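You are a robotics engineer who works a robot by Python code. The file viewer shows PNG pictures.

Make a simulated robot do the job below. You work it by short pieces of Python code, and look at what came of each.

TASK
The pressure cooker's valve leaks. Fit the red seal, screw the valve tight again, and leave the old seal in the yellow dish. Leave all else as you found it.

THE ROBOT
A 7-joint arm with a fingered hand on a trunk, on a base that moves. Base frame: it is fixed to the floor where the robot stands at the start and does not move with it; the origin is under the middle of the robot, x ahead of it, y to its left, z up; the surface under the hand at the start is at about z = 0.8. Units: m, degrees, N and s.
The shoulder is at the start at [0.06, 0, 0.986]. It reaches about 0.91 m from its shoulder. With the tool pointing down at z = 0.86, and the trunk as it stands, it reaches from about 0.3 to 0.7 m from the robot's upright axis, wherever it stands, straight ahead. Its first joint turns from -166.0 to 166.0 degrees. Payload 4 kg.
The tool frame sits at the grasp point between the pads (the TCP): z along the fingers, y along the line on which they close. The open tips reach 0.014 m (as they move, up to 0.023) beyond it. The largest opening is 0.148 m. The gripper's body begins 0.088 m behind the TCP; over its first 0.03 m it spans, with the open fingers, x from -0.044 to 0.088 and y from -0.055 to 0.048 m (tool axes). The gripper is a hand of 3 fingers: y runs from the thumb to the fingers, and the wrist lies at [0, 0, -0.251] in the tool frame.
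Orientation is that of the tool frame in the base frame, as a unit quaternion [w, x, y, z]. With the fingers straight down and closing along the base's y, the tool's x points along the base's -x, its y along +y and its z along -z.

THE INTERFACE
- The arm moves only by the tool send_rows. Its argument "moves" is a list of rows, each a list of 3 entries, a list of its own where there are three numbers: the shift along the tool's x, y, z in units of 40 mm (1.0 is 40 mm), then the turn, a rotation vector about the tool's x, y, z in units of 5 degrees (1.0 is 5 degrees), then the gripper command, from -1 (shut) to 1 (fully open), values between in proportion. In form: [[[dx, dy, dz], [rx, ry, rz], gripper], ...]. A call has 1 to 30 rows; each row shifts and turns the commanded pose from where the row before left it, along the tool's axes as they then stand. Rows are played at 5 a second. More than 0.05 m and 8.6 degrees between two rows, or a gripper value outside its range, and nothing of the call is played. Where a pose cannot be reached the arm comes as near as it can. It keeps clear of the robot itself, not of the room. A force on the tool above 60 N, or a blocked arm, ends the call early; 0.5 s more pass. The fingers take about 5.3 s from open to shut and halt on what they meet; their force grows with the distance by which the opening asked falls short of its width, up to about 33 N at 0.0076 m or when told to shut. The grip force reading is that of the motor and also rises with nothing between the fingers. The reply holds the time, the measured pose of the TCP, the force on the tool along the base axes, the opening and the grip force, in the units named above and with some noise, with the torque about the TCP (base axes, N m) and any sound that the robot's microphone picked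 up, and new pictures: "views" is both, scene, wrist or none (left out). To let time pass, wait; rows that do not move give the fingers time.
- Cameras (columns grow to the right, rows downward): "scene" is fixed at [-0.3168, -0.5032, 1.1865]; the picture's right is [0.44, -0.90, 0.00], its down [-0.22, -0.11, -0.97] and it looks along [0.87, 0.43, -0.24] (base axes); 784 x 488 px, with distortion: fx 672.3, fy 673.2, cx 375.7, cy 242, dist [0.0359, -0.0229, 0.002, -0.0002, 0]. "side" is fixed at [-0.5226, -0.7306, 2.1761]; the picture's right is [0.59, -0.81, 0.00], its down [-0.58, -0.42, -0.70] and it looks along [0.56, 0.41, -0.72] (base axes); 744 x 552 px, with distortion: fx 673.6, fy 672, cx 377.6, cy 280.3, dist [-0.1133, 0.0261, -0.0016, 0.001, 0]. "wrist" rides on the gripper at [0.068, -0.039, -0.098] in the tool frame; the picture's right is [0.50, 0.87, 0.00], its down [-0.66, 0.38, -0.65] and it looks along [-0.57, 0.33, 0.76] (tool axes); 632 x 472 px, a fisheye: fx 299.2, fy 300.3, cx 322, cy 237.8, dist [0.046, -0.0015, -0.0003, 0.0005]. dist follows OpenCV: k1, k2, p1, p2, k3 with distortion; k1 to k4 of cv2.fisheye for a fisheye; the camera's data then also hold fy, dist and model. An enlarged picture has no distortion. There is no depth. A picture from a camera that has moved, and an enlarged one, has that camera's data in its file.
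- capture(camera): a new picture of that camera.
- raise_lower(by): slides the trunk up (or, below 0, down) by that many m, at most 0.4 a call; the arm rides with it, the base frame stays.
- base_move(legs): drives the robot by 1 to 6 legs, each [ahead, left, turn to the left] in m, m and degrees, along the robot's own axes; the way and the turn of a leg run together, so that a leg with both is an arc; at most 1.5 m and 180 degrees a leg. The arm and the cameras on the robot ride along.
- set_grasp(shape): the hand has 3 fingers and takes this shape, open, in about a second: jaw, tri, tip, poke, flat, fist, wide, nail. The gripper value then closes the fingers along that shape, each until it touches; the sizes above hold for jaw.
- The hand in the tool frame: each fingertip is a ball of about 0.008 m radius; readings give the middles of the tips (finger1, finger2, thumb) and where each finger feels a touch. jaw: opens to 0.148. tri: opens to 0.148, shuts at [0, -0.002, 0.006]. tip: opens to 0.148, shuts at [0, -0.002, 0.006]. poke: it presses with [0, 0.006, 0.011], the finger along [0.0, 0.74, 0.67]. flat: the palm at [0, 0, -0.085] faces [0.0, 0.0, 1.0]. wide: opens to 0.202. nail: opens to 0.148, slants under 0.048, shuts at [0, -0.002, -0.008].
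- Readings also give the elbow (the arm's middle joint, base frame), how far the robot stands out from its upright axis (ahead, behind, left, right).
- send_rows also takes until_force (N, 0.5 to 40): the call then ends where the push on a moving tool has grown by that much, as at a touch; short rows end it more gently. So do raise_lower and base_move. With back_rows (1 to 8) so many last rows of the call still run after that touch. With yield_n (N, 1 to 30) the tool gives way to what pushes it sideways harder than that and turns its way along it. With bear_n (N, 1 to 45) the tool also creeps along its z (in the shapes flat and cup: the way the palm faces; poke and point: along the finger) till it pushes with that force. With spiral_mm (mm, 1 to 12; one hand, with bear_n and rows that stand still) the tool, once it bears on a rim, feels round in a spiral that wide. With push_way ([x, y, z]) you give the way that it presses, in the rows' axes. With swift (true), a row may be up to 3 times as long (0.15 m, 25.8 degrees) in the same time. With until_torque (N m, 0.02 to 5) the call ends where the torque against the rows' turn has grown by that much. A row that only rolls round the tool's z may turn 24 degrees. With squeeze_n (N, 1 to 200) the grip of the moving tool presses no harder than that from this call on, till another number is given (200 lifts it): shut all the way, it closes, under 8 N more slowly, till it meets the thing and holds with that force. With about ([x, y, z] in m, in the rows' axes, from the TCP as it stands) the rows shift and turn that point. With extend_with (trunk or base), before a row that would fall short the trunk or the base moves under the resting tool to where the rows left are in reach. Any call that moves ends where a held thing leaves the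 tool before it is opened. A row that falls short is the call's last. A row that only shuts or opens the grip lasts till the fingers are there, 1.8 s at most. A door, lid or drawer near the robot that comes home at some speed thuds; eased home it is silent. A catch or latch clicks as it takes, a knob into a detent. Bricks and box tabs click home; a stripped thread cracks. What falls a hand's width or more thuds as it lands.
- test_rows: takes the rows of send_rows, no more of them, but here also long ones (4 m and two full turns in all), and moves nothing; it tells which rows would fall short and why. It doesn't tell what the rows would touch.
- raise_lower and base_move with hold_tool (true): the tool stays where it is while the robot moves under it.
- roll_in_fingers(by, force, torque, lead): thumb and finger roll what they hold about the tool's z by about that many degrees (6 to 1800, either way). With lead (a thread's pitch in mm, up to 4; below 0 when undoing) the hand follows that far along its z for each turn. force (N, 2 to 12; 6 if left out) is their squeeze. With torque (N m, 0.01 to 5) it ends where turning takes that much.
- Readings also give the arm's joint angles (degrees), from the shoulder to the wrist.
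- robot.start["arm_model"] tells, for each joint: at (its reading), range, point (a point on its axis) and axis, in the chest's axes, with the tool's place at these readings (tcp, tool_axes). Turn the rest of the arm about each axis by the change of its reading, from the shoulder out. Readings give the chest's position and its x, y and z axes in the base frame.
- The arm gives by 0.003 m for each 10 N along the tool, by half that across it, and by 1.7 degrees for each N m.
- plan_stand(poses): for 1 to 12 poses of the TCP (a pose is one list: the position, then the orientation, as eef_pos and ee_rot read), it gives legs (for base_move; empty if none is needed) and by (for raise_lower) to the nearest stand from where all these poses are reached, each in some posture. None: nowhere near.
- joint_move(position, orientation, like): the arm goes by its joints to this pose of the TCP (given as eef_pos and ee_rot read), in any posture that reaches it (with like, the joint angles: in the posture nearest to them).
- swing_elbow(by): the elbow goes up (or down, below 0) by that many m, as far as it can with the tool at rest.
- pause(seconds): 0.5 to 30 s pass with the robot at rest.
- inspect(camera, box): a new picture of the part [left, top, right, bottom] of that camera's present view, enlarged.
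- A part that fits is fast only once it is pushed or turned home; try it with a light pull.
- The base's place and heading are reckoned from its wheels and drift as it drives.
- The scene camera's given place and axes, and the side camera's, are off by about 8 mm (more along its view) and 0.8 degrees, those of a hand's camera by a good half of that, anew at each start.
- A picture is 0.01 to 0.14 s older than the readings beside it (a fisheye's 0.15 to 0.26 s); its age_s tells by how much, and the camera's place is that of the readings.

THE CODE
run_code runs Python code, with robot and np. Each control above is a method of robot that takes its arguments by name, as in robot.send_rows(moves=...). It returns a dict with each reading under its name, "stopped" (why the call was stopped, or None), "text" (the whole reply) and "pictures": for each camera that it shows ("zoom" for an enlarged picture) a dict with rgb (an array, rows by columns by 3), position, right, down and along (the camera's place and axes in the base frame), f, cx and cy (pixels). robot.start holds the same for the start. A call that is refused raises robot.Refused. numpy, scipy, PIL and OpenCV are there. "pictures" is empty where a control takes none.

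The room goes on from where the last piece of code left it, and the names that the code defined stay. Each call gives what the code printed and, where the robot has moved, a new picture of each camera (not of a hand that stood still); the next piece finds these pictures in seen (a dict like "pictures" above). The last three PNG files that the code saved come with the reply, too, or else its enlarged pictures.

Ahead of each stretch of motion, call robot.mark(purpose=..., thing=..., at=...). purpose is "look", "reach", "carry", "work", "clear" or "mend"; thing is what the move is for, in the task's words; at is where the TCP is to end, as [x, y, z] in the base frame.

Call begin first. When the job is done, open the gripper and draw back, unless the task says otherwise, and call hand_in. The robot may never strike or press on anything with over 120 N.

Request:
begin()

```text
The code runs in /workdir/runs/start0.
time_s: 0.0
eef_pos: [0.3481, -0.1886, 1.0785]
ee_rot: [0.0, 0.001, 1.0, -0.001]
contact_force: [0.2, -0.8, 0.8]
ft_torque: [-0.01, 0.01, -0.02]
gripper_width: 0.1479
grip_force: 0.0
shape: jaw
fingertips: [[0.0712, 0.0408, 0.0062], [-0.0705, 0.0409, 0.0058], [0.0004, -0.0822, 0.0061]]
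joint angles: [-9.4, -4.0, -40.0, 98.6, -2.6, 84.5, -120.3]
elbow: [0.0683, -0.0215, 1.3234]
trunk travel left (down, up): [-0.421, 0.169]
robot x, y, heading: [0.0018, 0.0016, 0.1]
stands out: [0.431, 0.347, 0.319, 0.319]
chest position: [0.0002, -0.0005, 0.9864]
chest axes: [[1.0, 0.0, 0.0], [0.0, 1.0, 0.0], [0.0, 0.0, 1.0]]
at 0 s; pictures: scene, wrist, side
```

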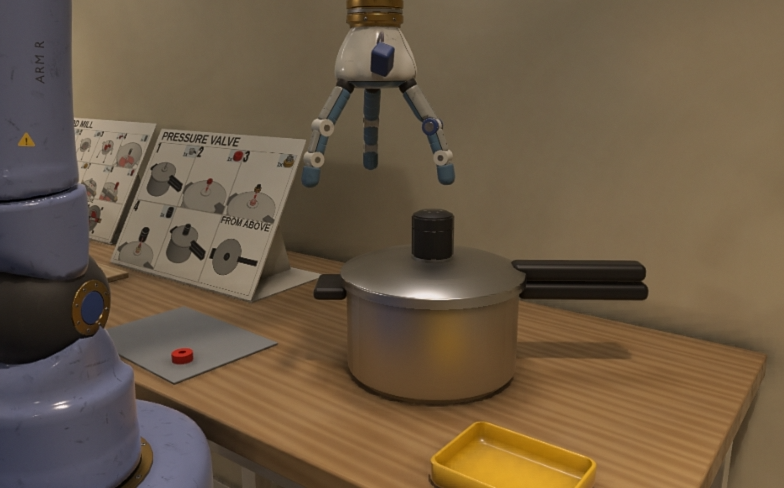

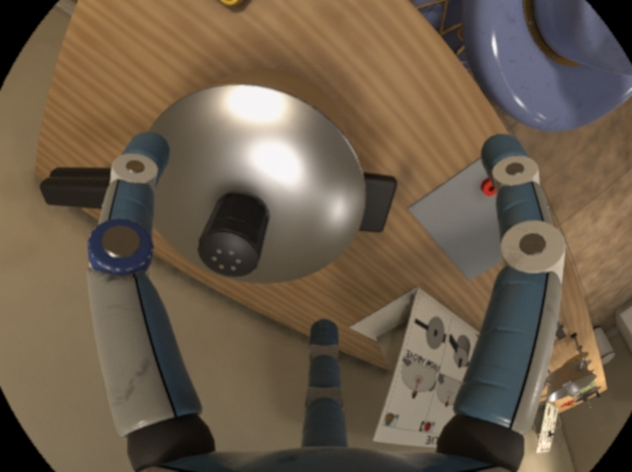

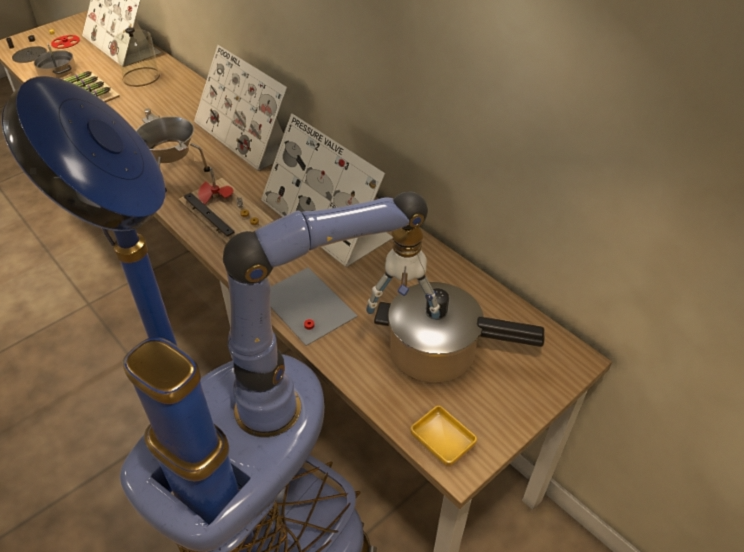

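```python
from PIL import Image
print(robot.start.keys())
r=robot.inspect(camera="scene", box=[105,120,315,305])
Image.fromarray(r['pictures']['zoom']['rgb']).save('a.png')
print(r['text'])
print({k:(v if k!='rgb' else v.shape) for k,v in r['pictures']['zoom'].items()})
r=robot.inspect(camera="scene", box=[140,135,230,215])
Image.fromarray(r['pictures']['zoom']['rgb']).save('b.png')
r=robot.inspect(camera="scene", box=[210,140,305,230])
Image.fromarray(r['pictures']['zoom']['rgb']).save('c.png')
print(robot.start['arm_model'])
```

```text
dict_keys(['stopped', 'text', 'time_s', 'eef_pos', 'ee_rot', 'contact_force', 'ft_torque', 'gripper_width', 'grip_force', 'shape', 'fingertips', 'joint angles', 'elbow', 'trunk travel left (down, up)', 'robot x, y, heading', 'stands out', 'chest position', 'chest axes', 'pictures', 'arm_model'])
2.64 times; it has an f, cx and cy of its own
{'position': array([-0.3168, -0.5032,  1.1865]), 'right': array([ 0.4428, -0.8966,  0.    ]), 'down': array([-0.2172, -0.1073, -0.9702]), 'along': array([ 0.8699,  0.4296, -0.2423]), 'f': 1778.1, 'cx': 828.2, 'cy': 322.0, 'age_s': 0.036, 'rgb': (488, 784, 3)}
{'at': [-9.39, -3.96, -39.99, 98.57, -2.55, 84.47, -120.28], 'range': [[-164.0, 164.0], [-84.0, 118.0], [-147.0, 147.0], [2.0, 147.0], [-164.0, 164.0], [-115.0, 115.0], [-172.0, 172.0]], 'point': [[0.06, 0.0, -0.1617], [0.06, 0.0, 0.0002], [0.0531, -0.0012, 0.1009], [0.0684, -0.0224, 0.3379], [0.1596, -0.0775, 0.3643], [0.3486, -0.1879, 0.3431], [0.3486, -0.1879, 0.2731]], 'axis': [[0.0, 0.0, -1.0], [-0.1632, 0.9866, 0.0], [-0.0681, -0.0113, 0.9976], [0.5075, 0.8605, 0.0444], [0.8595, -0.5019, -0.0963], [0.5043, 0.8635, 0.0001], [0.0, 0.0001, -1.0]], 'slides': [False, False, False, False, False, False, False], 'tcp': [0.3486, -0.1879, 0.0924],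 'tool_axes': [[-1.0, 0.0001, 0.0], [0.0001, 1.0, 0.0001], [0.0, 0.0001, -1.0]]}
at 0 s; pictures: a.png, b.png, c.png
```

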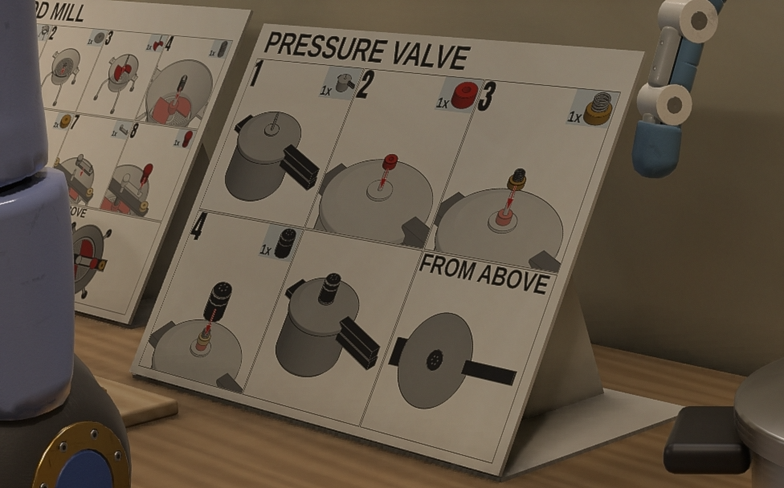

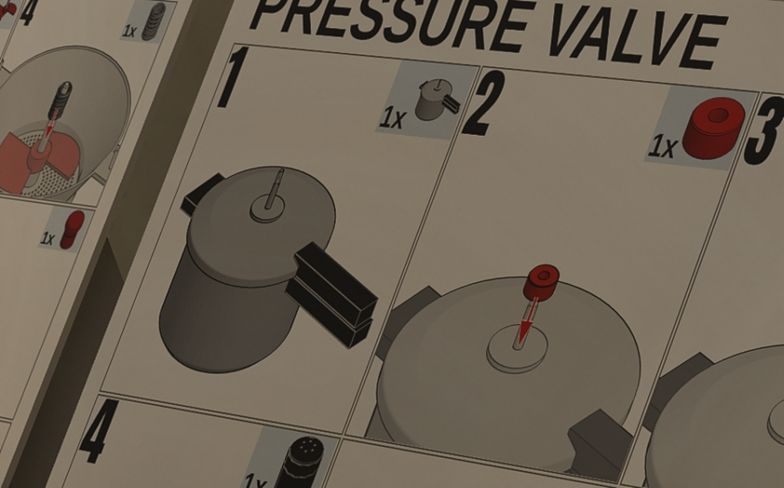

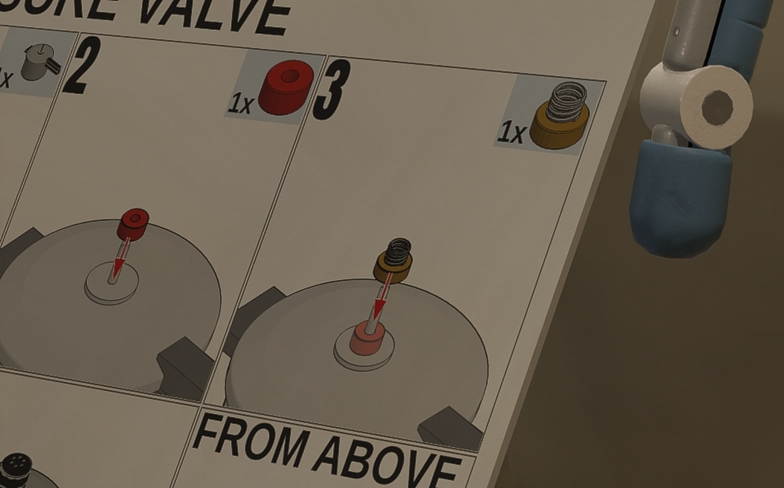

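```python
Z={}
def zoom(cam,box,name):
    r=robot.inspect(camera=cam, box=box)
    p=r['pictures']['zoom']; Z[name]=p
    Image.fromarray(p['rgb']).save(name+'.png')
    return p
zoom('scene',[110,195,215,285],'a')
zoom('scene',[380,195,490,280],'b')
zoom('scene',[140,325,230,385],'c')
```

```text
at 0 s; pictures: a.png, b.png, c.png
```

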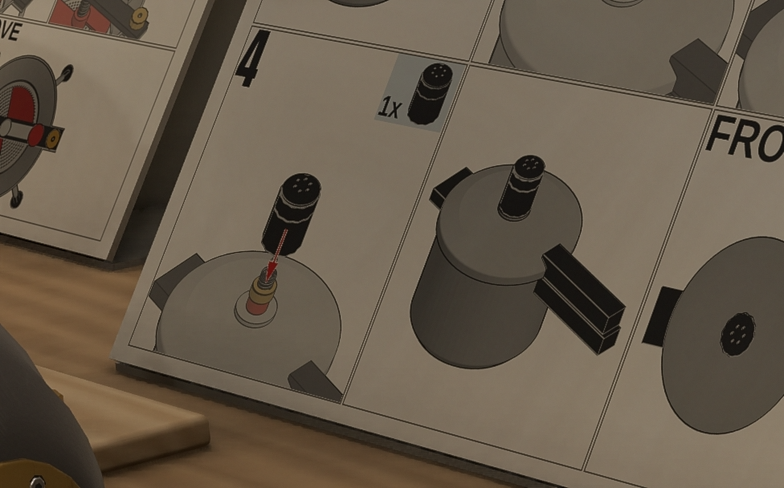

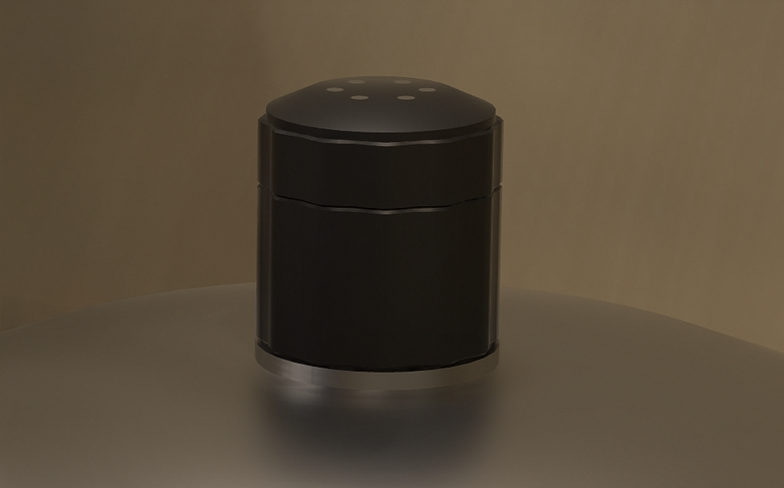

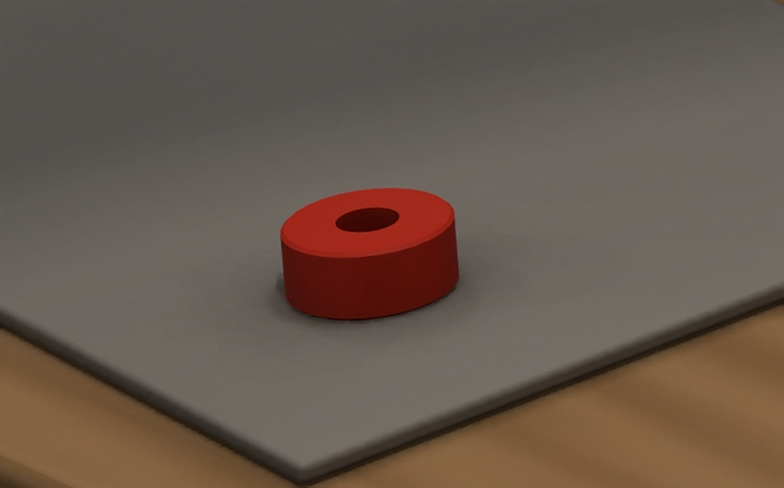

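```python
zoom('side',[380,260,500,350],'d')
zoom('side',[260,270,380,360],'e')
zoom('wrist',[170,170,300,300],'f')
for k in 'bcdef': print(k,{kk:(v if kk!='rgb' else v.shape) for kk,v in Z[k].items()})
for k,p in robot.start['pictures'].items(): print(k,{kk:(v if kk!='rgb' else v.shape) for kk,v in p.items()})
```

```text
b {'position': array([-0.3168, -0.5032,  1.1865]), 'right': array([ 0.4428, -0.8966,  0.    ]), 'down': array([-0.2172, -0.1073, -0.9702]), 'along': array([ 0.8699,  0.4296, -0.2423]), 'f': 3868.2, 'cx': 51.2, 'cy': 270.1, 'age_s': 0.036, 'rgb': (488, 784, 3)}
c {'position': array([-0.3168, -0.5032,  1.1865]), 'right': array([ 0.4428, -0.8966,  0.    ]), 'down': array([-0.2172, -0.1073, -0.9702]), 'along': array([ 0.8699,  0.4296, -0.2423]), 'f': 5485.8, 'cx': 1940.4, 'cy': -671.6, 'age_s': 0.036, 'rgb': (488, 784, 3)}
d {'position': array([-0.5226, -0.7306,  2.1761]), 'right': array([ 0.59  , -0.8074,  0.    ]), 'down': array([-0.5799, -0.4238, -0.6958]), 'along': array([ 0.5618,  0.4105, -0.7183]), 'f': 4100.9, 'cx': -9.8, 'cy': 123.8, 'age_s': 0.059, 'rgb': (552, 744, 3)}
e {'position': array([-0.5226, -0.7306,  2.1761]), 'right': array([ 0.59  , -0.8074,  0.    ]), 'down': array([-0.5799, -0.4238, -0.6958]), 'along': array([ 0.5618,  0.4105, -0.7183]), 'f': 4093.0, 'cx': 724.0, 'cy': 62.8, 'age_s': 0.059, 'rgb': (552, 744, 3)}
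f {'position': array([ 0.2806, -0.2277,  1.1757]), 'right': array([-0.5008,  0.8656,  0.0011]), 'down': array([0.6552, 0.3782, 0.6539]), 'along': array([ 0.5656,  0.3283, -0.7565]), 'f': 1304.9, 'cx': 728.0, 'cy': 329.5, 'age_s': 0.232, 'rgb': (632, 632, 3)}
scene {'position': array([-0.3168, -0.5032,  1.1865]), 'right': array([ 0.4428, -0.8966,  0.    ]), 'down': array([-0.2172, -0.1073, -0.9702]), 'along': array([ 0.8699,  0.4296, -0.2423]), 'f': 672.3, 'cx': 375.7, 'cy': 242.0, 'fy': 673.2, 'dist': array([ 0.0359, -0.0229,  0.002 , -0.0002,  0.    ]), 'model': 'radial', 'age_s': 0.036, 'rgb': (488, 784, 3)}
wrist {'position': array([ 0.2806, -0.2277,  1.1757]), 'right': array([-0.5008,  0.8656,  0.0011]), 'down': array([0.6552, 0.3782, 0.6539]), 'along': array([ 0.5656,  0.3283, -0.7565]), 'f': 299.2, 'cx': 322.0, 'cy': 237.8, 'fy': 300.3, 'dist': array([ 0.046 , -0.0015, -0.0003,  0.0005]), 'model': 'fisheye', 'age_s': 0.232, 'rgb': (472, 632, 3)}
side {'position': array([-0.5226, -0.7306,  2.1761]), 'right': array([ 0.59  , -0.8074,  0.    ]), 'down': array([-0.5799, -0.4238, -0.6958]), 'along': array([ 0.5618,  0.4105, -0.7183]), 'f': 673.6, 'cx': 377.6, 'cy': 280.3, 'fy': 672.0, 'dist': array([-0.1133,  0.0261, -0.0016,  0.001 ,  0.    ]), 'model': 'radial', 'age_s': 0.059, 'rgb': (552, 744, 3)}
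at 0 s; pictures: d.png, e.png, f.png
```

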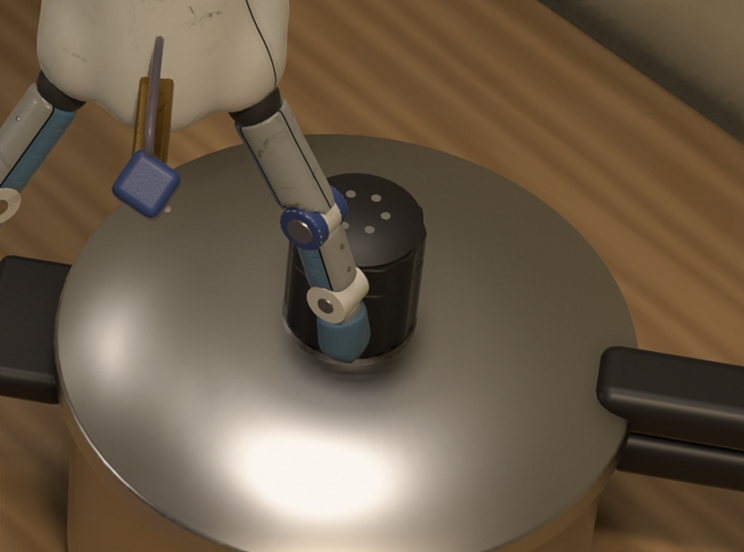

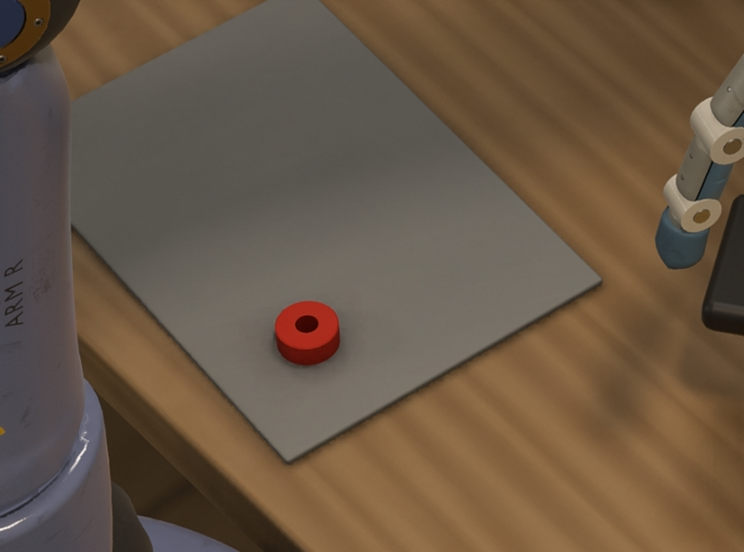

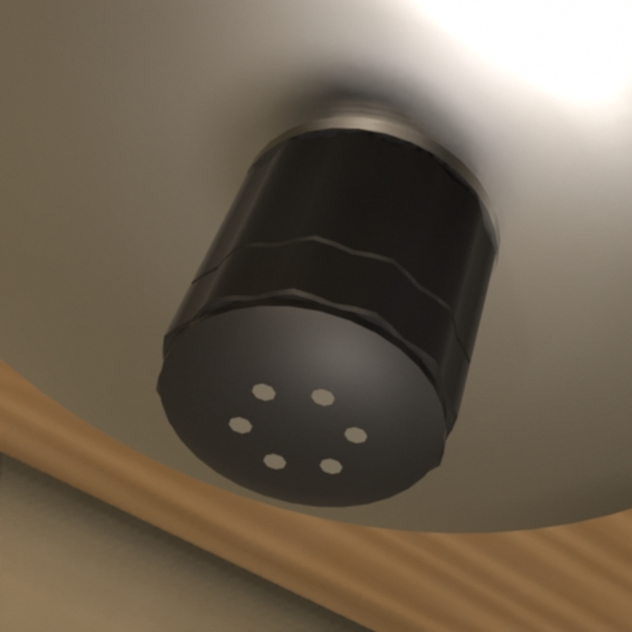

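```python
import cv2
from scipy.spatial.transform import Rotation as Rot
from scipy.optimize import least_squares
def ray(p,u,v):
    if 'model' in p:
        K=np.array([[p['f'],0,p['cx']],[0,p.get('fy',p['f']),p['cy']],[0,0,1]])
        pt=np.array([[[u,v]]],float)
        if p['model']=='fisheye': x,y=cv2.fisheye.undistortPoints(pt,K,np.array(p['dist'],float))[0,0]
        else: x,y=cv2.undistortPoints(pt,K,np.array(p['dist'],float))[0,0]
    else:
        x=(u-p['cx'])/p['f']; y=(v-p['cy'])/p['f']
    d=x*np.array(p['right'])+y*np.array(p['down'])+np.array(p['along'])
    return np.array(p['position'],float), d/np.linalg.norm(d)
def tri(rays):
    A=np.zeros((3,3)); b=np.zeros(3)
    for o,d in rays:
        M=np.eye(3)-np.outer(d,d); A+=M; b+=M@o
    X=np.linalg.solve(A,b)
    return X,[np.round(np.linalg.norm(np.cross(X-o,d)),4) for o,d in rays]
def onz(r,z):
    o,d=r; return o+d*(z-o[2])/d[2]
np.set_printoptions(precision=4,suppress=True)
P0=robot.start['pictures']
print('cap top',tri([ray(Z['b'],381,89),ray(Z['d'],360,211),ray(Z['f'],298,430)]))
print('cap top',tri([ray(Z['b'],381,89),ray(Z['f'],298,430)]))
print('seal',tri([ray(Z['c'],367,220),ray(Z['e'],307,323),ray(P0['wrist'],490,187)]))
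Z0=dict(Z)
zoom('wrist',[400,130,540,290],'g')
zoom('scene',[290,100,470,200],'h')
zoom('scene',[420,400,610,488],'i')
```

```text
cap top (array([ 0.4299, -0.2132,  1.0285]), [np.float64(0.0024), np.float64(0.0071), np.float64(0.009)])
cap top (array([ 0.4447, -0.2095,  1.0247]), [np.float64(0.0035), np.float64(0.0035)])
seal (array([0.3246, 0.1045, 0.814 ]), [np.float64(0.0089), np.float64(0.0145), np.float64(0.0102)])
at 0 s; pictures: g.png, h.png, i.png
```

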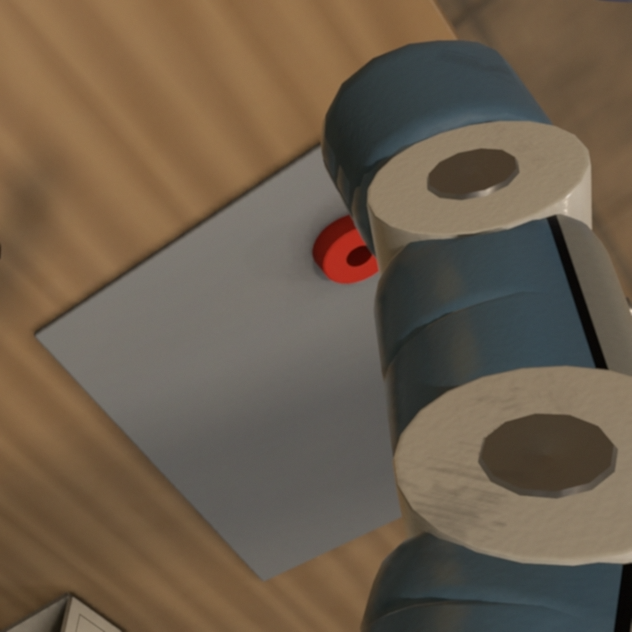

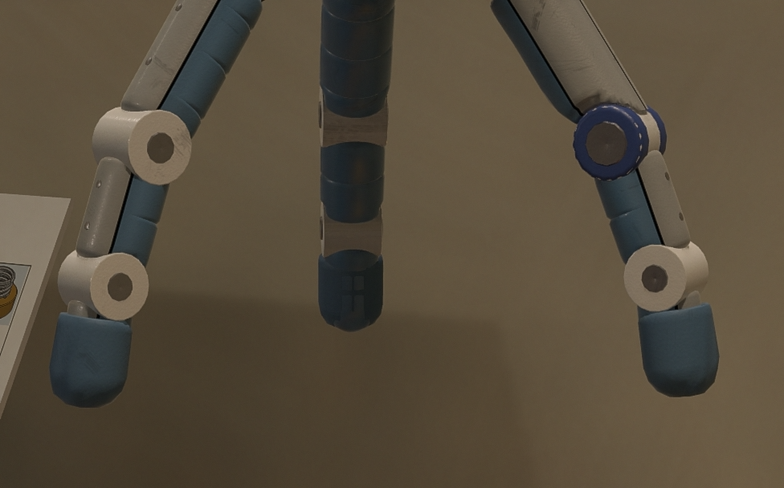

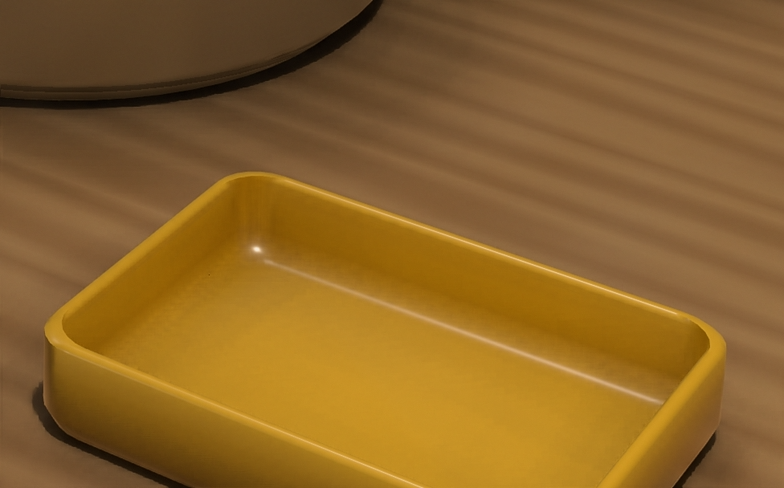

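```python
zoom('scene',[160,240,360,390],'s1')
zoom('side',[280,215,420,350],'d1')
zoom('wrist',[340,160,490,350],'w1')
```

```text
at 0 s; pictures: s1.png, d1.png, w1.png
```

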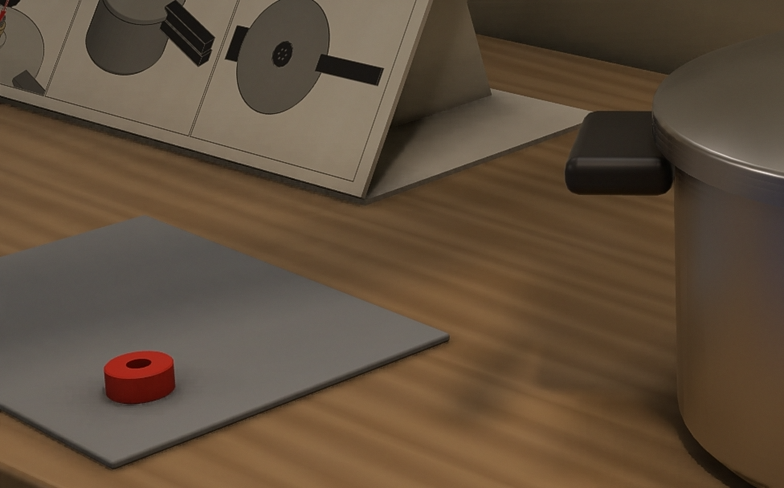

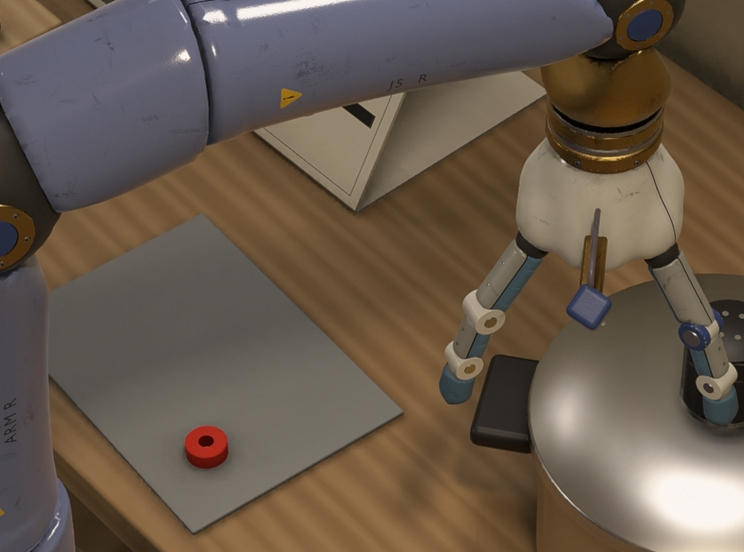

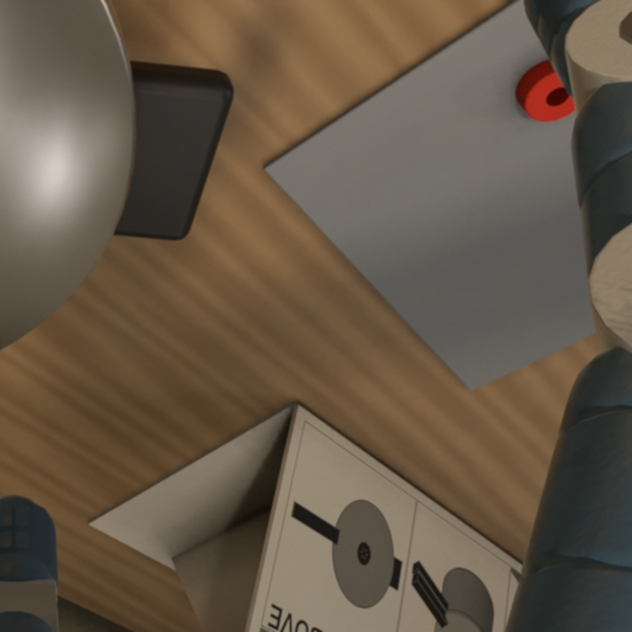

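```python
zoom('scene',[590,240,784,400],'s2')
zoom('side',[400,310,620,510],'d2')
zoom('side',[355,235,455,325],'d3')
```

```text
at 0 s; pictures: s2.png, d2.png, d3.png
```

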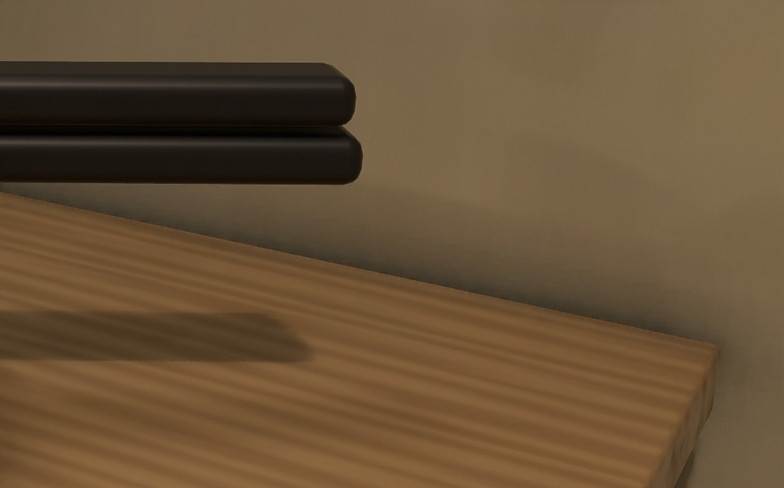

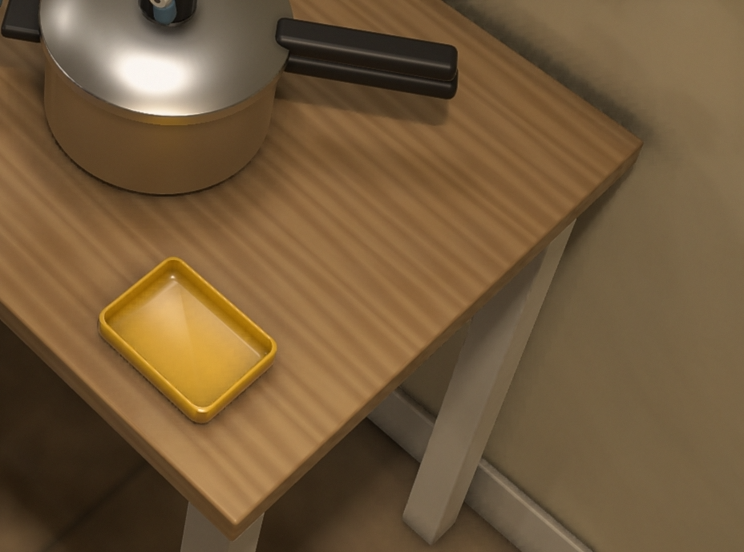

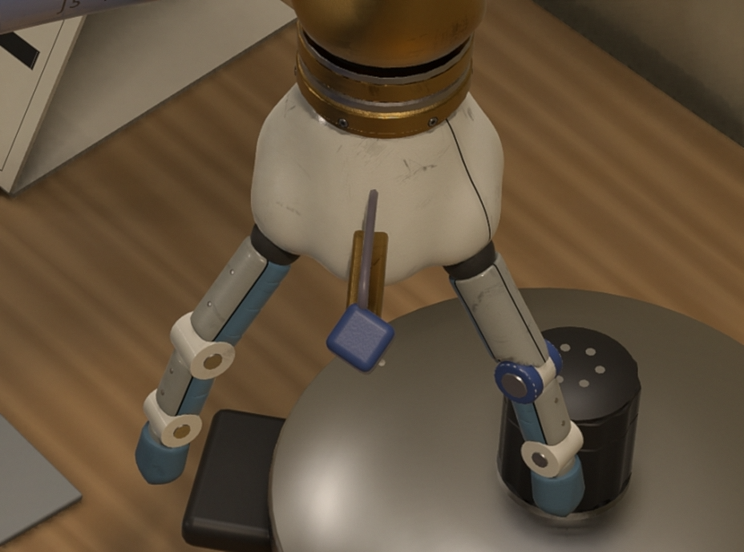

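```python
def q2R(q): return Rot.from_quat([q[1],q[2],q[3],q[0]]).as_matrix()
OBS=[]; KNOWN={}; SAMEZ=[]
def ob(name,cam,p,u,v,s=0.0006):
    o,d=ray(p,u,v)
    Rc=np.array([p['right'],p['down'],p['along']]).T
    OBS.append((name,cam,o,Rc,Rc.T@d,s))
CAM={c:np.zeros(6) for c in ['scene','side','wrist']}
def cray(cam,p,u,v):
    o,d=ray(p,u,v); Rc=np.array([p['right'],p['down'],p['along']]).T; c=CAM[cam]
    return o+Rc@c[:3], Rc@Rot.from_rotvec(c[3:]).apply(Rc.T@d)
def proj(cam,p,X):
    Rc=np.array([p['right'],p['down'],p['along']]).T; c=CAM[cam]
    Y=(np.atleast_2d(X)-(np.array(p['position'])+Rc@c[:3]))@(Rc@Rot.from_rotvec(c[3:]).as_matrix())
    if 'model' in p:
        K=np.array([[p['f'],0,p['cx']],[0,p.get('fy',p['f']),p['cy']],[0,0,1]])
        fn=cv2.fisheye.projectPoints if p['model']=='fisheye' else cv2.projectPoints
        return fn(Y.reshape(-1,1,3),np.zeros(3),np.zeros(3),K,np.array(p['dist'],float))[0].reshape(-1,2)
    return np.c_[p['f']*Y[:,0]/Y[:,2]+p['cx'],p['f']*Y[:,1]/Y[:,2]+p['cy']]
PTS={}
def bundle(verbose=True):
    names=sorted({o[0] for o in OBS}); cams=list(CAM)
    x0=[np.zeros(18)]
    for n in names:
        x0.append(KNOWN[n][0] if n in KNOWN else tri([(o[2],o[3]@o[4]) for o in OBS if o[0]==n])[0])
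    x0=np.concatenate(x0)
    def res(x):
        r=[]
        P={n:x[18+3*i:21+3*i] for i,n in enumerate(names)}
        RR={c:Rot.from_rotvec(x[6*i+3:6*i+6]).as_matrix() for i,c in enumerate(cams)}
        for n,c,o,Rc,d,s in OBS:
            i=cams.index(c); cc=x[6*i:6*i+6]
            v=P[n]-(o+Rc@cc[:3]); v/=np.linalg.norm(v)
            r.append((v-Rc@RR[c]@d)/s)
        for i,c in enumerate(cams):
            k=0.55 if c=='wrist' else 1
            r.append(x[6*i:6*i+3]/(k*np.array([0.005,0.005,0.009]))); r.append(x[6*i+3:6*i+6]/(k*np.radians(0.55)))
        for n,(X,s) in KNOWN.items():
            if n in P: r.append((P[n]-X)/s)
        for a,b in SAMEZ: r.append([(P[a][2]-P[b][2])/0.0003])
        return np.concatenate(r)
    sol=least_squares(res,x0,x_scale=0.001,loss='soft_l1',f_scale=2)
    cov=np.linalg.inv(sol.jac.T@sol.jac); sd=np.sqrt(np.diag(cov))
    for i,c in enumerate(cams):
        CAM[c]=sol.x[6*i:6*i+6]
        if verbose: print(c,CAM[c][:3],np.degrees(CAM[c][3:]),'sd',sd[6*i:6*i+3])
    rr=res(sol.x)
    for i,n in enumerate(names):
        PTS[n]=sol.x[18+3*i:21+3*i]
        if verbose: print(n,PTS[n],'sd',sd[18+3*i:21+3*i],[round(float(np.linalg.norm(rr[3*j:3*j+3])),1) for j,o in enumerate(OBS) if o[0]==n])
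ob('cap','scene',Z['b'],381,89.5,0.0004);ob('cap','side',Z['d'],360,211.5,0.0004);ob('cap','wrist',Z['f'],298,431,0.002)
ob('seal','scene',Z['c'],367,220,0.0004);ob('seal','side',Z['e'],307,323.5,0.0004);ob('seal','wrist',Z['w1'],557,96.5,0.002)
ob('m1','scene',Z['s1'],450,336);ob('m1','side',Z['e'],602,280);ob('m1','wrist',Z['w1'],265,167,0.002)
ob('m2','scene',Z['s1'],146,215);ob('m2','side',Z['d1'],202,213);ob('m2','wrist',Z['w1'],473,390,0.002)
ob('m0','scene',Z['c'],304,470);ob('m0','side',Z['e'],289,459)
ob('cardin','scene',Z['s1'],353,181);ob('cardin','side',Z['d1'],352,195);ob('cardin','wrist',Z['w1'],305,420,0.002)
ob('tab','scene',Z['s2'],719,347,0.001);ob('tab','side',Z['d2'],642,143,0.001)
ob('dish0','scene',Z['i'],243,174,0.001);ob('dish0','side',Z['d2'],173,260,0.001)
ob('dish1','scene',Z['i'],713,331,0.002);ob('dish1','side',Z['d2'],274,348,0.001)
ob('dish2','scene',Z['i'],55,332,0.002);ob('dish2','side',Z['d2'],102,319,0.001)
SAMEZ+= [('m0','m1'),('m1','m2')]
s=robot.start; R0=np.diag([-1,1,-1.]); p0=np.array([0.3485,-0.1883,1.0786])
for n,t in zip(['f1','f2','th'],s['fingertips']): KNOWN[n+'_0']=(p0+R0@np.array(t),0.001)
ob('f1_0','scene',Z['h'],88,371,0.002);ob('f2_0','scene',Z['h'],350,301,0.002);ob('th_0','scene',Z['h'],680,361,0.002)
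ob('f1_0','side',Z['d3'],160,462,0.001);ob('th_0','side',Z['d3'],558,493,0.001)
bundle()
```

```text
scene [ 0.0052  0.004  -0.0018] [-0.3646  0.468   0.4404] sd [0.0029 0.0028 0.004 ]
side [0.0021 0.0001 0.0016] [0.4048 0.5497 0.113 ] sd [0.0044 0.0044 0.0077]
wrist [-0.0015 -0.0033  0.001 ] [ 0.2664 -0.239  -0.0573] sd [0.0018 0.0017 0.0027]
cap [ 0.4574 -0.2147  1.0115] sd [0.0024 0.0014 0.0015] [0.0, 0.2, 0.1]
cardin [0.5764 0.1659 0.8079] sd [0.0045 0.0041 0.0036] [0.6, 0.9, 0.2]
dish0 [ 0.3009 -0.3285  0.8264] sd [0.0038 0.002  0.0031] [0.1, 0.2]
dish1 [ 0.2748 -0.4465  0.8285] sd [0.0041 0.0022 0.0039] [0.1, 0.1]
dish2 [ 0.2131 -0.3115  0.8272] sd [0.0038 0.0023 0.004 ] [0.1, 0.1]
f1_0 [ 0.2772 -0.1471  1.0727] sd [0.0009 0.0009 0.0009] [0.3, 0.4]
f2_0 [ 0.4189 -0.1473  1.0726] sd [0.001  0.0009 0.0009] [0.4]
m0 [0.2769 0.0619 0.8003] sd [0.0028 0.0031 0.003 ] [0.2, 0.2]
m1 [0.4382 0.014  0.8004] sd [0.0031 0.0026 0.003 ] [0.4, 0.6, 0.2]
m2 [0.5053 0.2451 0.8004] sd [0.0038 0.0041 0.003 ] [0.6, 0.4, 0.6]
seal [0.333  0.0972 0.8134] sd [0.0027 0.003  0.0029] [0.2, 0.4, 0.4]
tab [ 0.6943 -0.6157  0.7999] sd [0.0064 0.0029 0.0045] [0.0, 0.1]
th_0 [ 0.3483 -0.2705  1.0728] sd [0.0009 0.0009 0.0009] [0.2, 0.4]
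at 0 s; pictures: none, as the robot has not moved
```

```python
def at_axis(cam,p,u,v,c,off=0):
    # point on the ray at the horizontal range of the axis c (+off)
    o,d=cray(cam,p,u,v); h=np.array(c[:2])-o[:2]; L=np.linalg.norm(h); h/=L
    t=(L+off)/(d[:2]@h); X=o+t*d
    return X, float(h[0]*(X[1]-c[1])-h[1]*(X[0]-c[0]))
C=PTS['cap']
for nm,u,v,off in [('L',258,150,0),('R',503,150,0),('Lb',255,350,0),('Rb',499,350,0),('rim front',380,143,-0.026),('seam',380,210,-0.026),('bottom',378,371,-0.026),('flange',378,389,-0.026)]:
    print(nm,at_axis('scene',Z['b'],u,v,C,off))
for nm,u,v,off in [('lidL',341,275,0),('lidR',526,275,0),('handle',644,263,0),('potbottom',431,404,-0.11)]:
    print(nm,at_axis('scene',P0['scene'],u,v,C,off))
def Rdown(yaw):
    # yaw: degrees about the tool's z (clockwise from above) from the start orientation
    return np.diag([-1,1,-1.])@Rot.from_euler('z',yaw,degrees=True).as_matrix()
def R2q(R):
    q=Rot.from_matrix(R).as_quat(); return [float(q[3]),float(q[0]),float(q[1]),float(q[2])]
for tgt in [[0.457,-0.215,0.96],[0.457,-0.215,1.09],[0.333,0.097,0.81],[0.42,0.1,0.85],[0.245,-0.38,0.82]]:
    d=R0.T@(np.array(tgt)-p0)/0.04
    print(tgt,robot.test_rows(moves=[[list(d),[0,0,0],1]])['text'])
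print(robot.test_rows(moves=[[list(R0.T@(np.array([0.457,-0.215,1.05])-p0)/0.04),[0,0,0],1]]+[[[0,0,0],[0,0,12],1]]*4)['text'])
```

```text
L (array([ 0.4479, -0.1898,  0.9977]), 0.026630683861228046)
R (array([ 0.4669, -0.2397,  0.9984]), -0.02671059469269586)
Lb (array([ 0.4478, -0.1895,  0.9522]), 0.026937462129101725)
Rb (array([ 0.467 , -0.2398,  0.9532]), -0.02689493146022784)
rim front (array([ 0.4331, -0.2239,  1.0054]), 1.91002104679254e-05)
seam (array([ 0.4332, -0.2241,  0.9908]), -0.00020932730622235177)
bottom (array([ 0.4332, -0.2243,  0.9552]), -0.0003385919874246239)
flange (array([ 0.4332, -0.2243,  0.9512]), -0.00040112123772003197)
lidL (array([ 0.4156, -0.1047,  0.9248]), 0.11773557365692619)
lidR (array([ 0.4995, -0.3254,  0.9299]), -0.11839667223862181)
handle (array([ 0.55  , -0.4583,  0.9487]), -0.2606568495049261)
potbottom (array([ 0.355 , -0.2548,  0.8043]), -0.0010807456871848517)
[0.457, -0.215, 0.96] every row is in reach
fingertips at the last pose, as now bent (base frame): [[0.386, -0.174, 0.954], [0.528, -0.174, 0.954], [0.457, -0.297, 0.954]]
[0.457, -0.215, 1.09] every row is in reach
fingertips at the last pose, as now bent (base frame): [[0.386, -0.174, 1.084], [0.528, -0.174, 1.084], [0.457, -0.297, 1.084]]
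[0.333, 0.097, 0.81] every row is in reach
fingertips at the last pose, as now bent (base frame): [[0.262, 0.138, 0.804], [0.404, 0.138, 0.804], [0.333, 0.015, 0.804]]
[0.42, 0.1, 0.85] every row is in reach
fingertips at the last pose, as now bent (base frame): [[0.349, 0.141, 0.844], [0.491, 0.141, 0.844], [0.42, 0.018, 0.844]]
[0.245, -0.38, 0.82] every row is in reach
fingertips at the last pose, as now bent (base frame): [[0.174, -0.339, 0.814], [0.316, -0.339, 0.814], [0.245, -0.462, 0.814]]
every row is in reach
fingertips at the last pose, as now bent (base frame): [[0.457, -0.297, 1.044], [0.386, -0.174, 1.044], [0.528, -0.174, 1.044]]
at 0 s; pictures: scene, wrist, side
```

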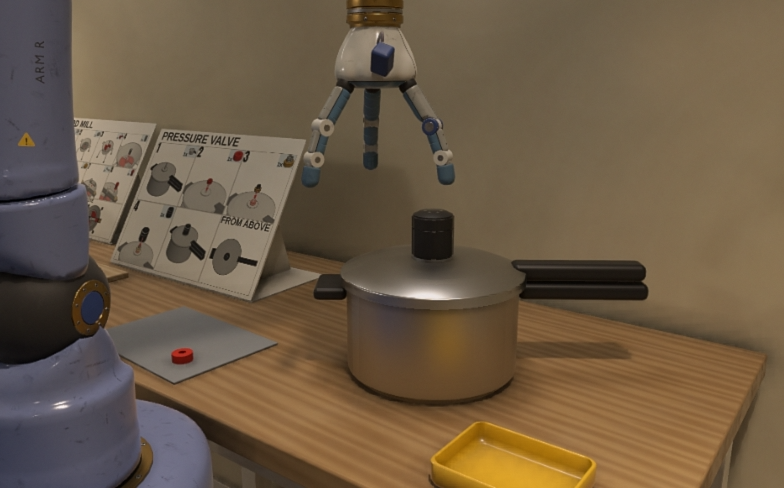

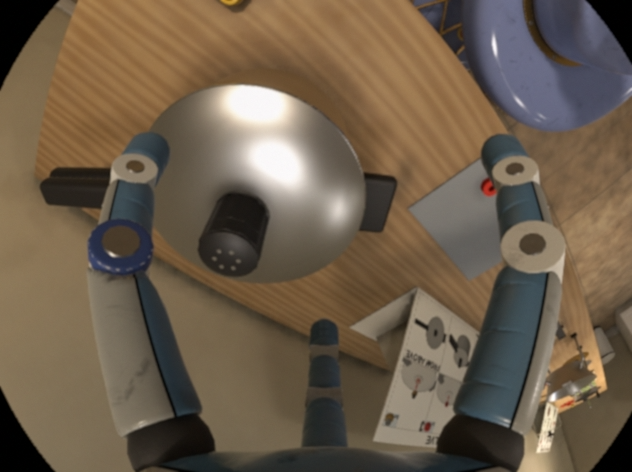

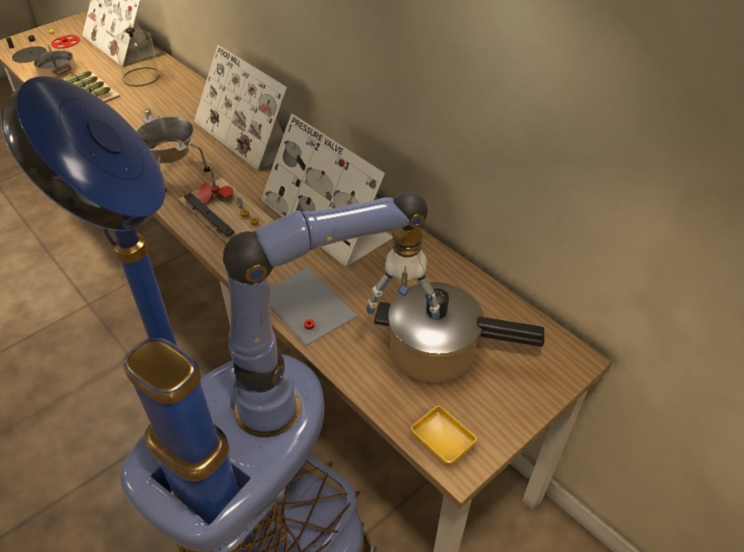

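```python
ST=dict(p=p0.copy(),yaw=0.0,w=0.148)
def gv(w): return float(np.clip(2*w/0.148-1,-1,1))
LAST={}
def yaw_of(q,near):
    M=np.diag([-1,1,-1.])@q2R(q); y=np.degrees(np.arctan2(M[1,0],M[0,0]))
    return y+360*np.round((near-y)/360)
def show(r):
    LAST.clear(); LAST.update(r)
    for l in r['text'].split('\n'):
        if not l.startswith(('elbow','trunk','robot x','stands','chest')): print(l)
    print('yaw meas %.1f'%yaw_of(r['ee_rot'],ST['yaw']),'cmd',ST)
def rows_for(seq):
    rows=[]; p=ST['p'].copy(); y=ST['yaw']
    for (pp,yy,ww) in seq:
        d=Rdown(y).T@(np.array(pp)-p)/0.04
        rows.append([[float(round(a,6)) for a in d],[0,0,float((yy-y)/5)],gv(ww)]); p=np.array(pp,float); y=yy
    return rows
def play(seq,quiet=False,**kw):
    r=robot.send_rows(moves=rows_for(seq),**kw)
    ST.update(p=np.array(seq[-1][0],float),yaw=float(seq[-1][1]),w=float(seq[-1][2]))
    if r['stopped'] or 'bear_n' in kw or 'yield_n' in kw:
        ST['p']=np.array(r['eef_pos'],float); ST['yaw']=float(yaw_of(r['ee_rot'],ST['yaw']))
    if quiet: LAST.clear(); LAST.update(r)
    else: show(r)
    return r
def line(p,yaw=None,w=None,n=5,ease=True):
    p=np.array(p,float); yaw=ST['yaw'] if yaw is None else yaw; w=ST['w'] if w is None else w
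    t=np.arange(1,n+1)/n; s_=(0.5*t+0.5*(3*t*t-2*t**3)) if ease else t
    return [(ST['p']+(p-ST['p'])*a,ST['yaw']+(yaw-ST['yaw'])*b,ST['w']+(w-ST['w'])*b) for a,b in zip(s_,t)]
robot.mark(purpose='reach',thing='valve cap',at=[0.457,-0.215,0.988])
r=play(line([0.4574,-0.2147,1.045],yaw=246,w=0.10,n=29))
print(robot.capture(camera='wrist').keys())
```

```text
time_s: 6.3
eef_pos: [0.4564, -0.2153, 1.0446]
ee_rot: [-0.001, 0.839, -0.545, 0.0]
contact_force: [0.2, 0.3, 0.1]
ft_torque: [0.03, -0.01, -0.01]
gripper_width: 0.0997
grip_force: 0.1
shape: jaw
fingertips: [[0.0505, 0.0293, 0.006], [-0.0499, 0.029, 0.0059], [0.0001, -0.0582, 0.0058]]
joint angles: [-14.1, 24.5, -60.3, 81.6, 21.4, 85.9, 110.6]
joints allow a turn about the tool's z of: [90.0, -300.0]
yaw meas 246.0 cmd {'p': array([ 0.4574, -0.2147,  1.045 ]), 'yaw': 246.0, 'w': 0.1}
dict_keys(['stopped', 'text', 'taken', 'pictures'])
at 6 s; pictures: scene, wrist, side
```

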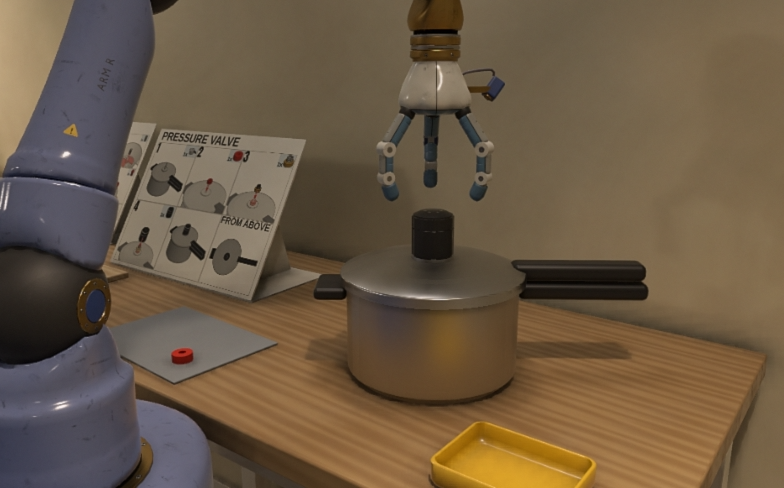

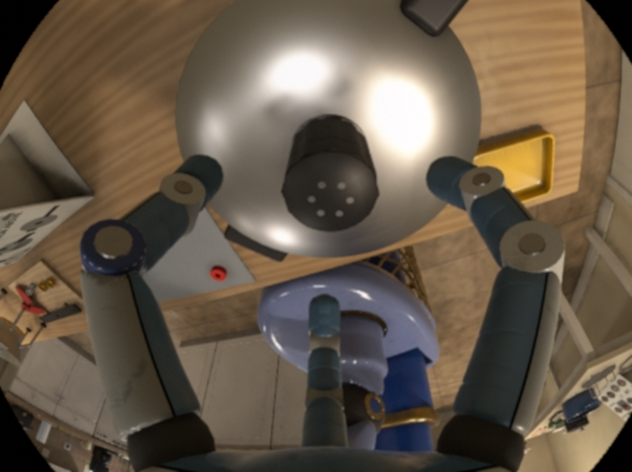

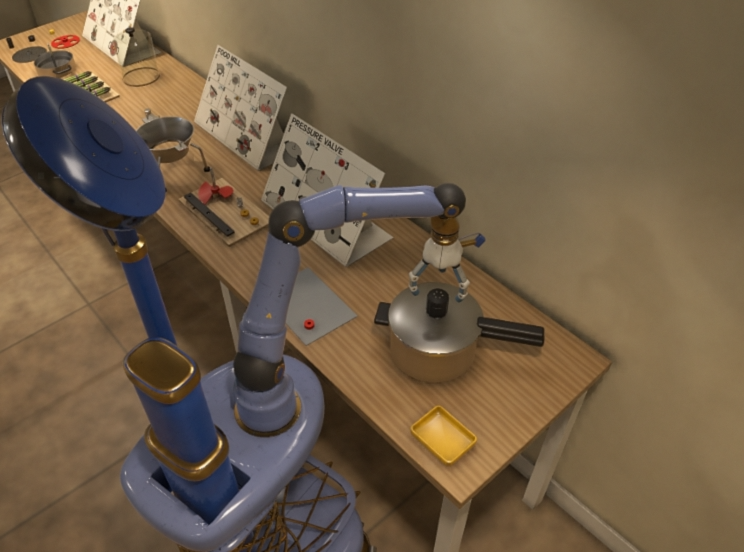

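```python
zoom('wrist',[270,120,390,240],'w2')
zoom('wrist',[170,220,270,320],'w3')
zoom('scene',[360,130,510,230],'s3')
zoom('side',[395,245,485,325],'d4')
for k in ['w2','w3']: print({kk:v for kk,v in Z[k].items() if kk!='rgb'})
print({kk:v for kk,v in seen['wrist'].items() if kk!='rgb'})
for i in range(3): print(robot.capture(camera='wrist')['pictures']['wrist']['position'])
Image.fromarray(np.hstack([Z['w2']['rgb'],Z['w3']['rgb']])).save('ww.png')
```

```text
{'position': array([ 0.5213, -0.2596,  1.1434]), 'right': array([-0.588 , -0.8089, -0.0026]), 'down': array([-0.6138,  0.444 ,  0.6528]), 'along': array([-0.5269,  0.3853, -0.7576]), 'f': 1485.9, 'cx': 272.7, 'cy': 620.2, 'age_s': 0.22}
{'position': array([ 0.5213, -0.2596,  1.1434]), 'right': array([-0.588 , -0.8089, -0.0026]), 'down': array([-0.6138,  0.444 ,  0.6528]), 'along': array([-0.5269,  0.3853, -0.7576]), 'f': 1633.5, 'cx': 918.7, 'cy': 121.0, 'age_s': 0.22}
{'position': array([ 0.5213, -0.2596,  1.1434]), 'right': array([-0.588 , -0.8089, -0.0026]), 'down': array([-0.6138,  0.444 ,  0.6528]), 'along': array([-0.5269,  0.3853, -0.7576]), 'f': 299.2, 'cx': 322.0, 'cy': 237.8, 'fy': 300.3, 'dist': array([ 0.046 , -0.0015, -0.0003,  0.0005]), 'model': 'fisheye', 'age_s': 0.22}
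[ 0.5213 -0.2596  1.1434]
[ 0.5213 -0.2596  1.1434]
[ 0.5213 -0.2596  1.1434]
at 6 s; pictures: s3.png, d4.png, ww.png
```

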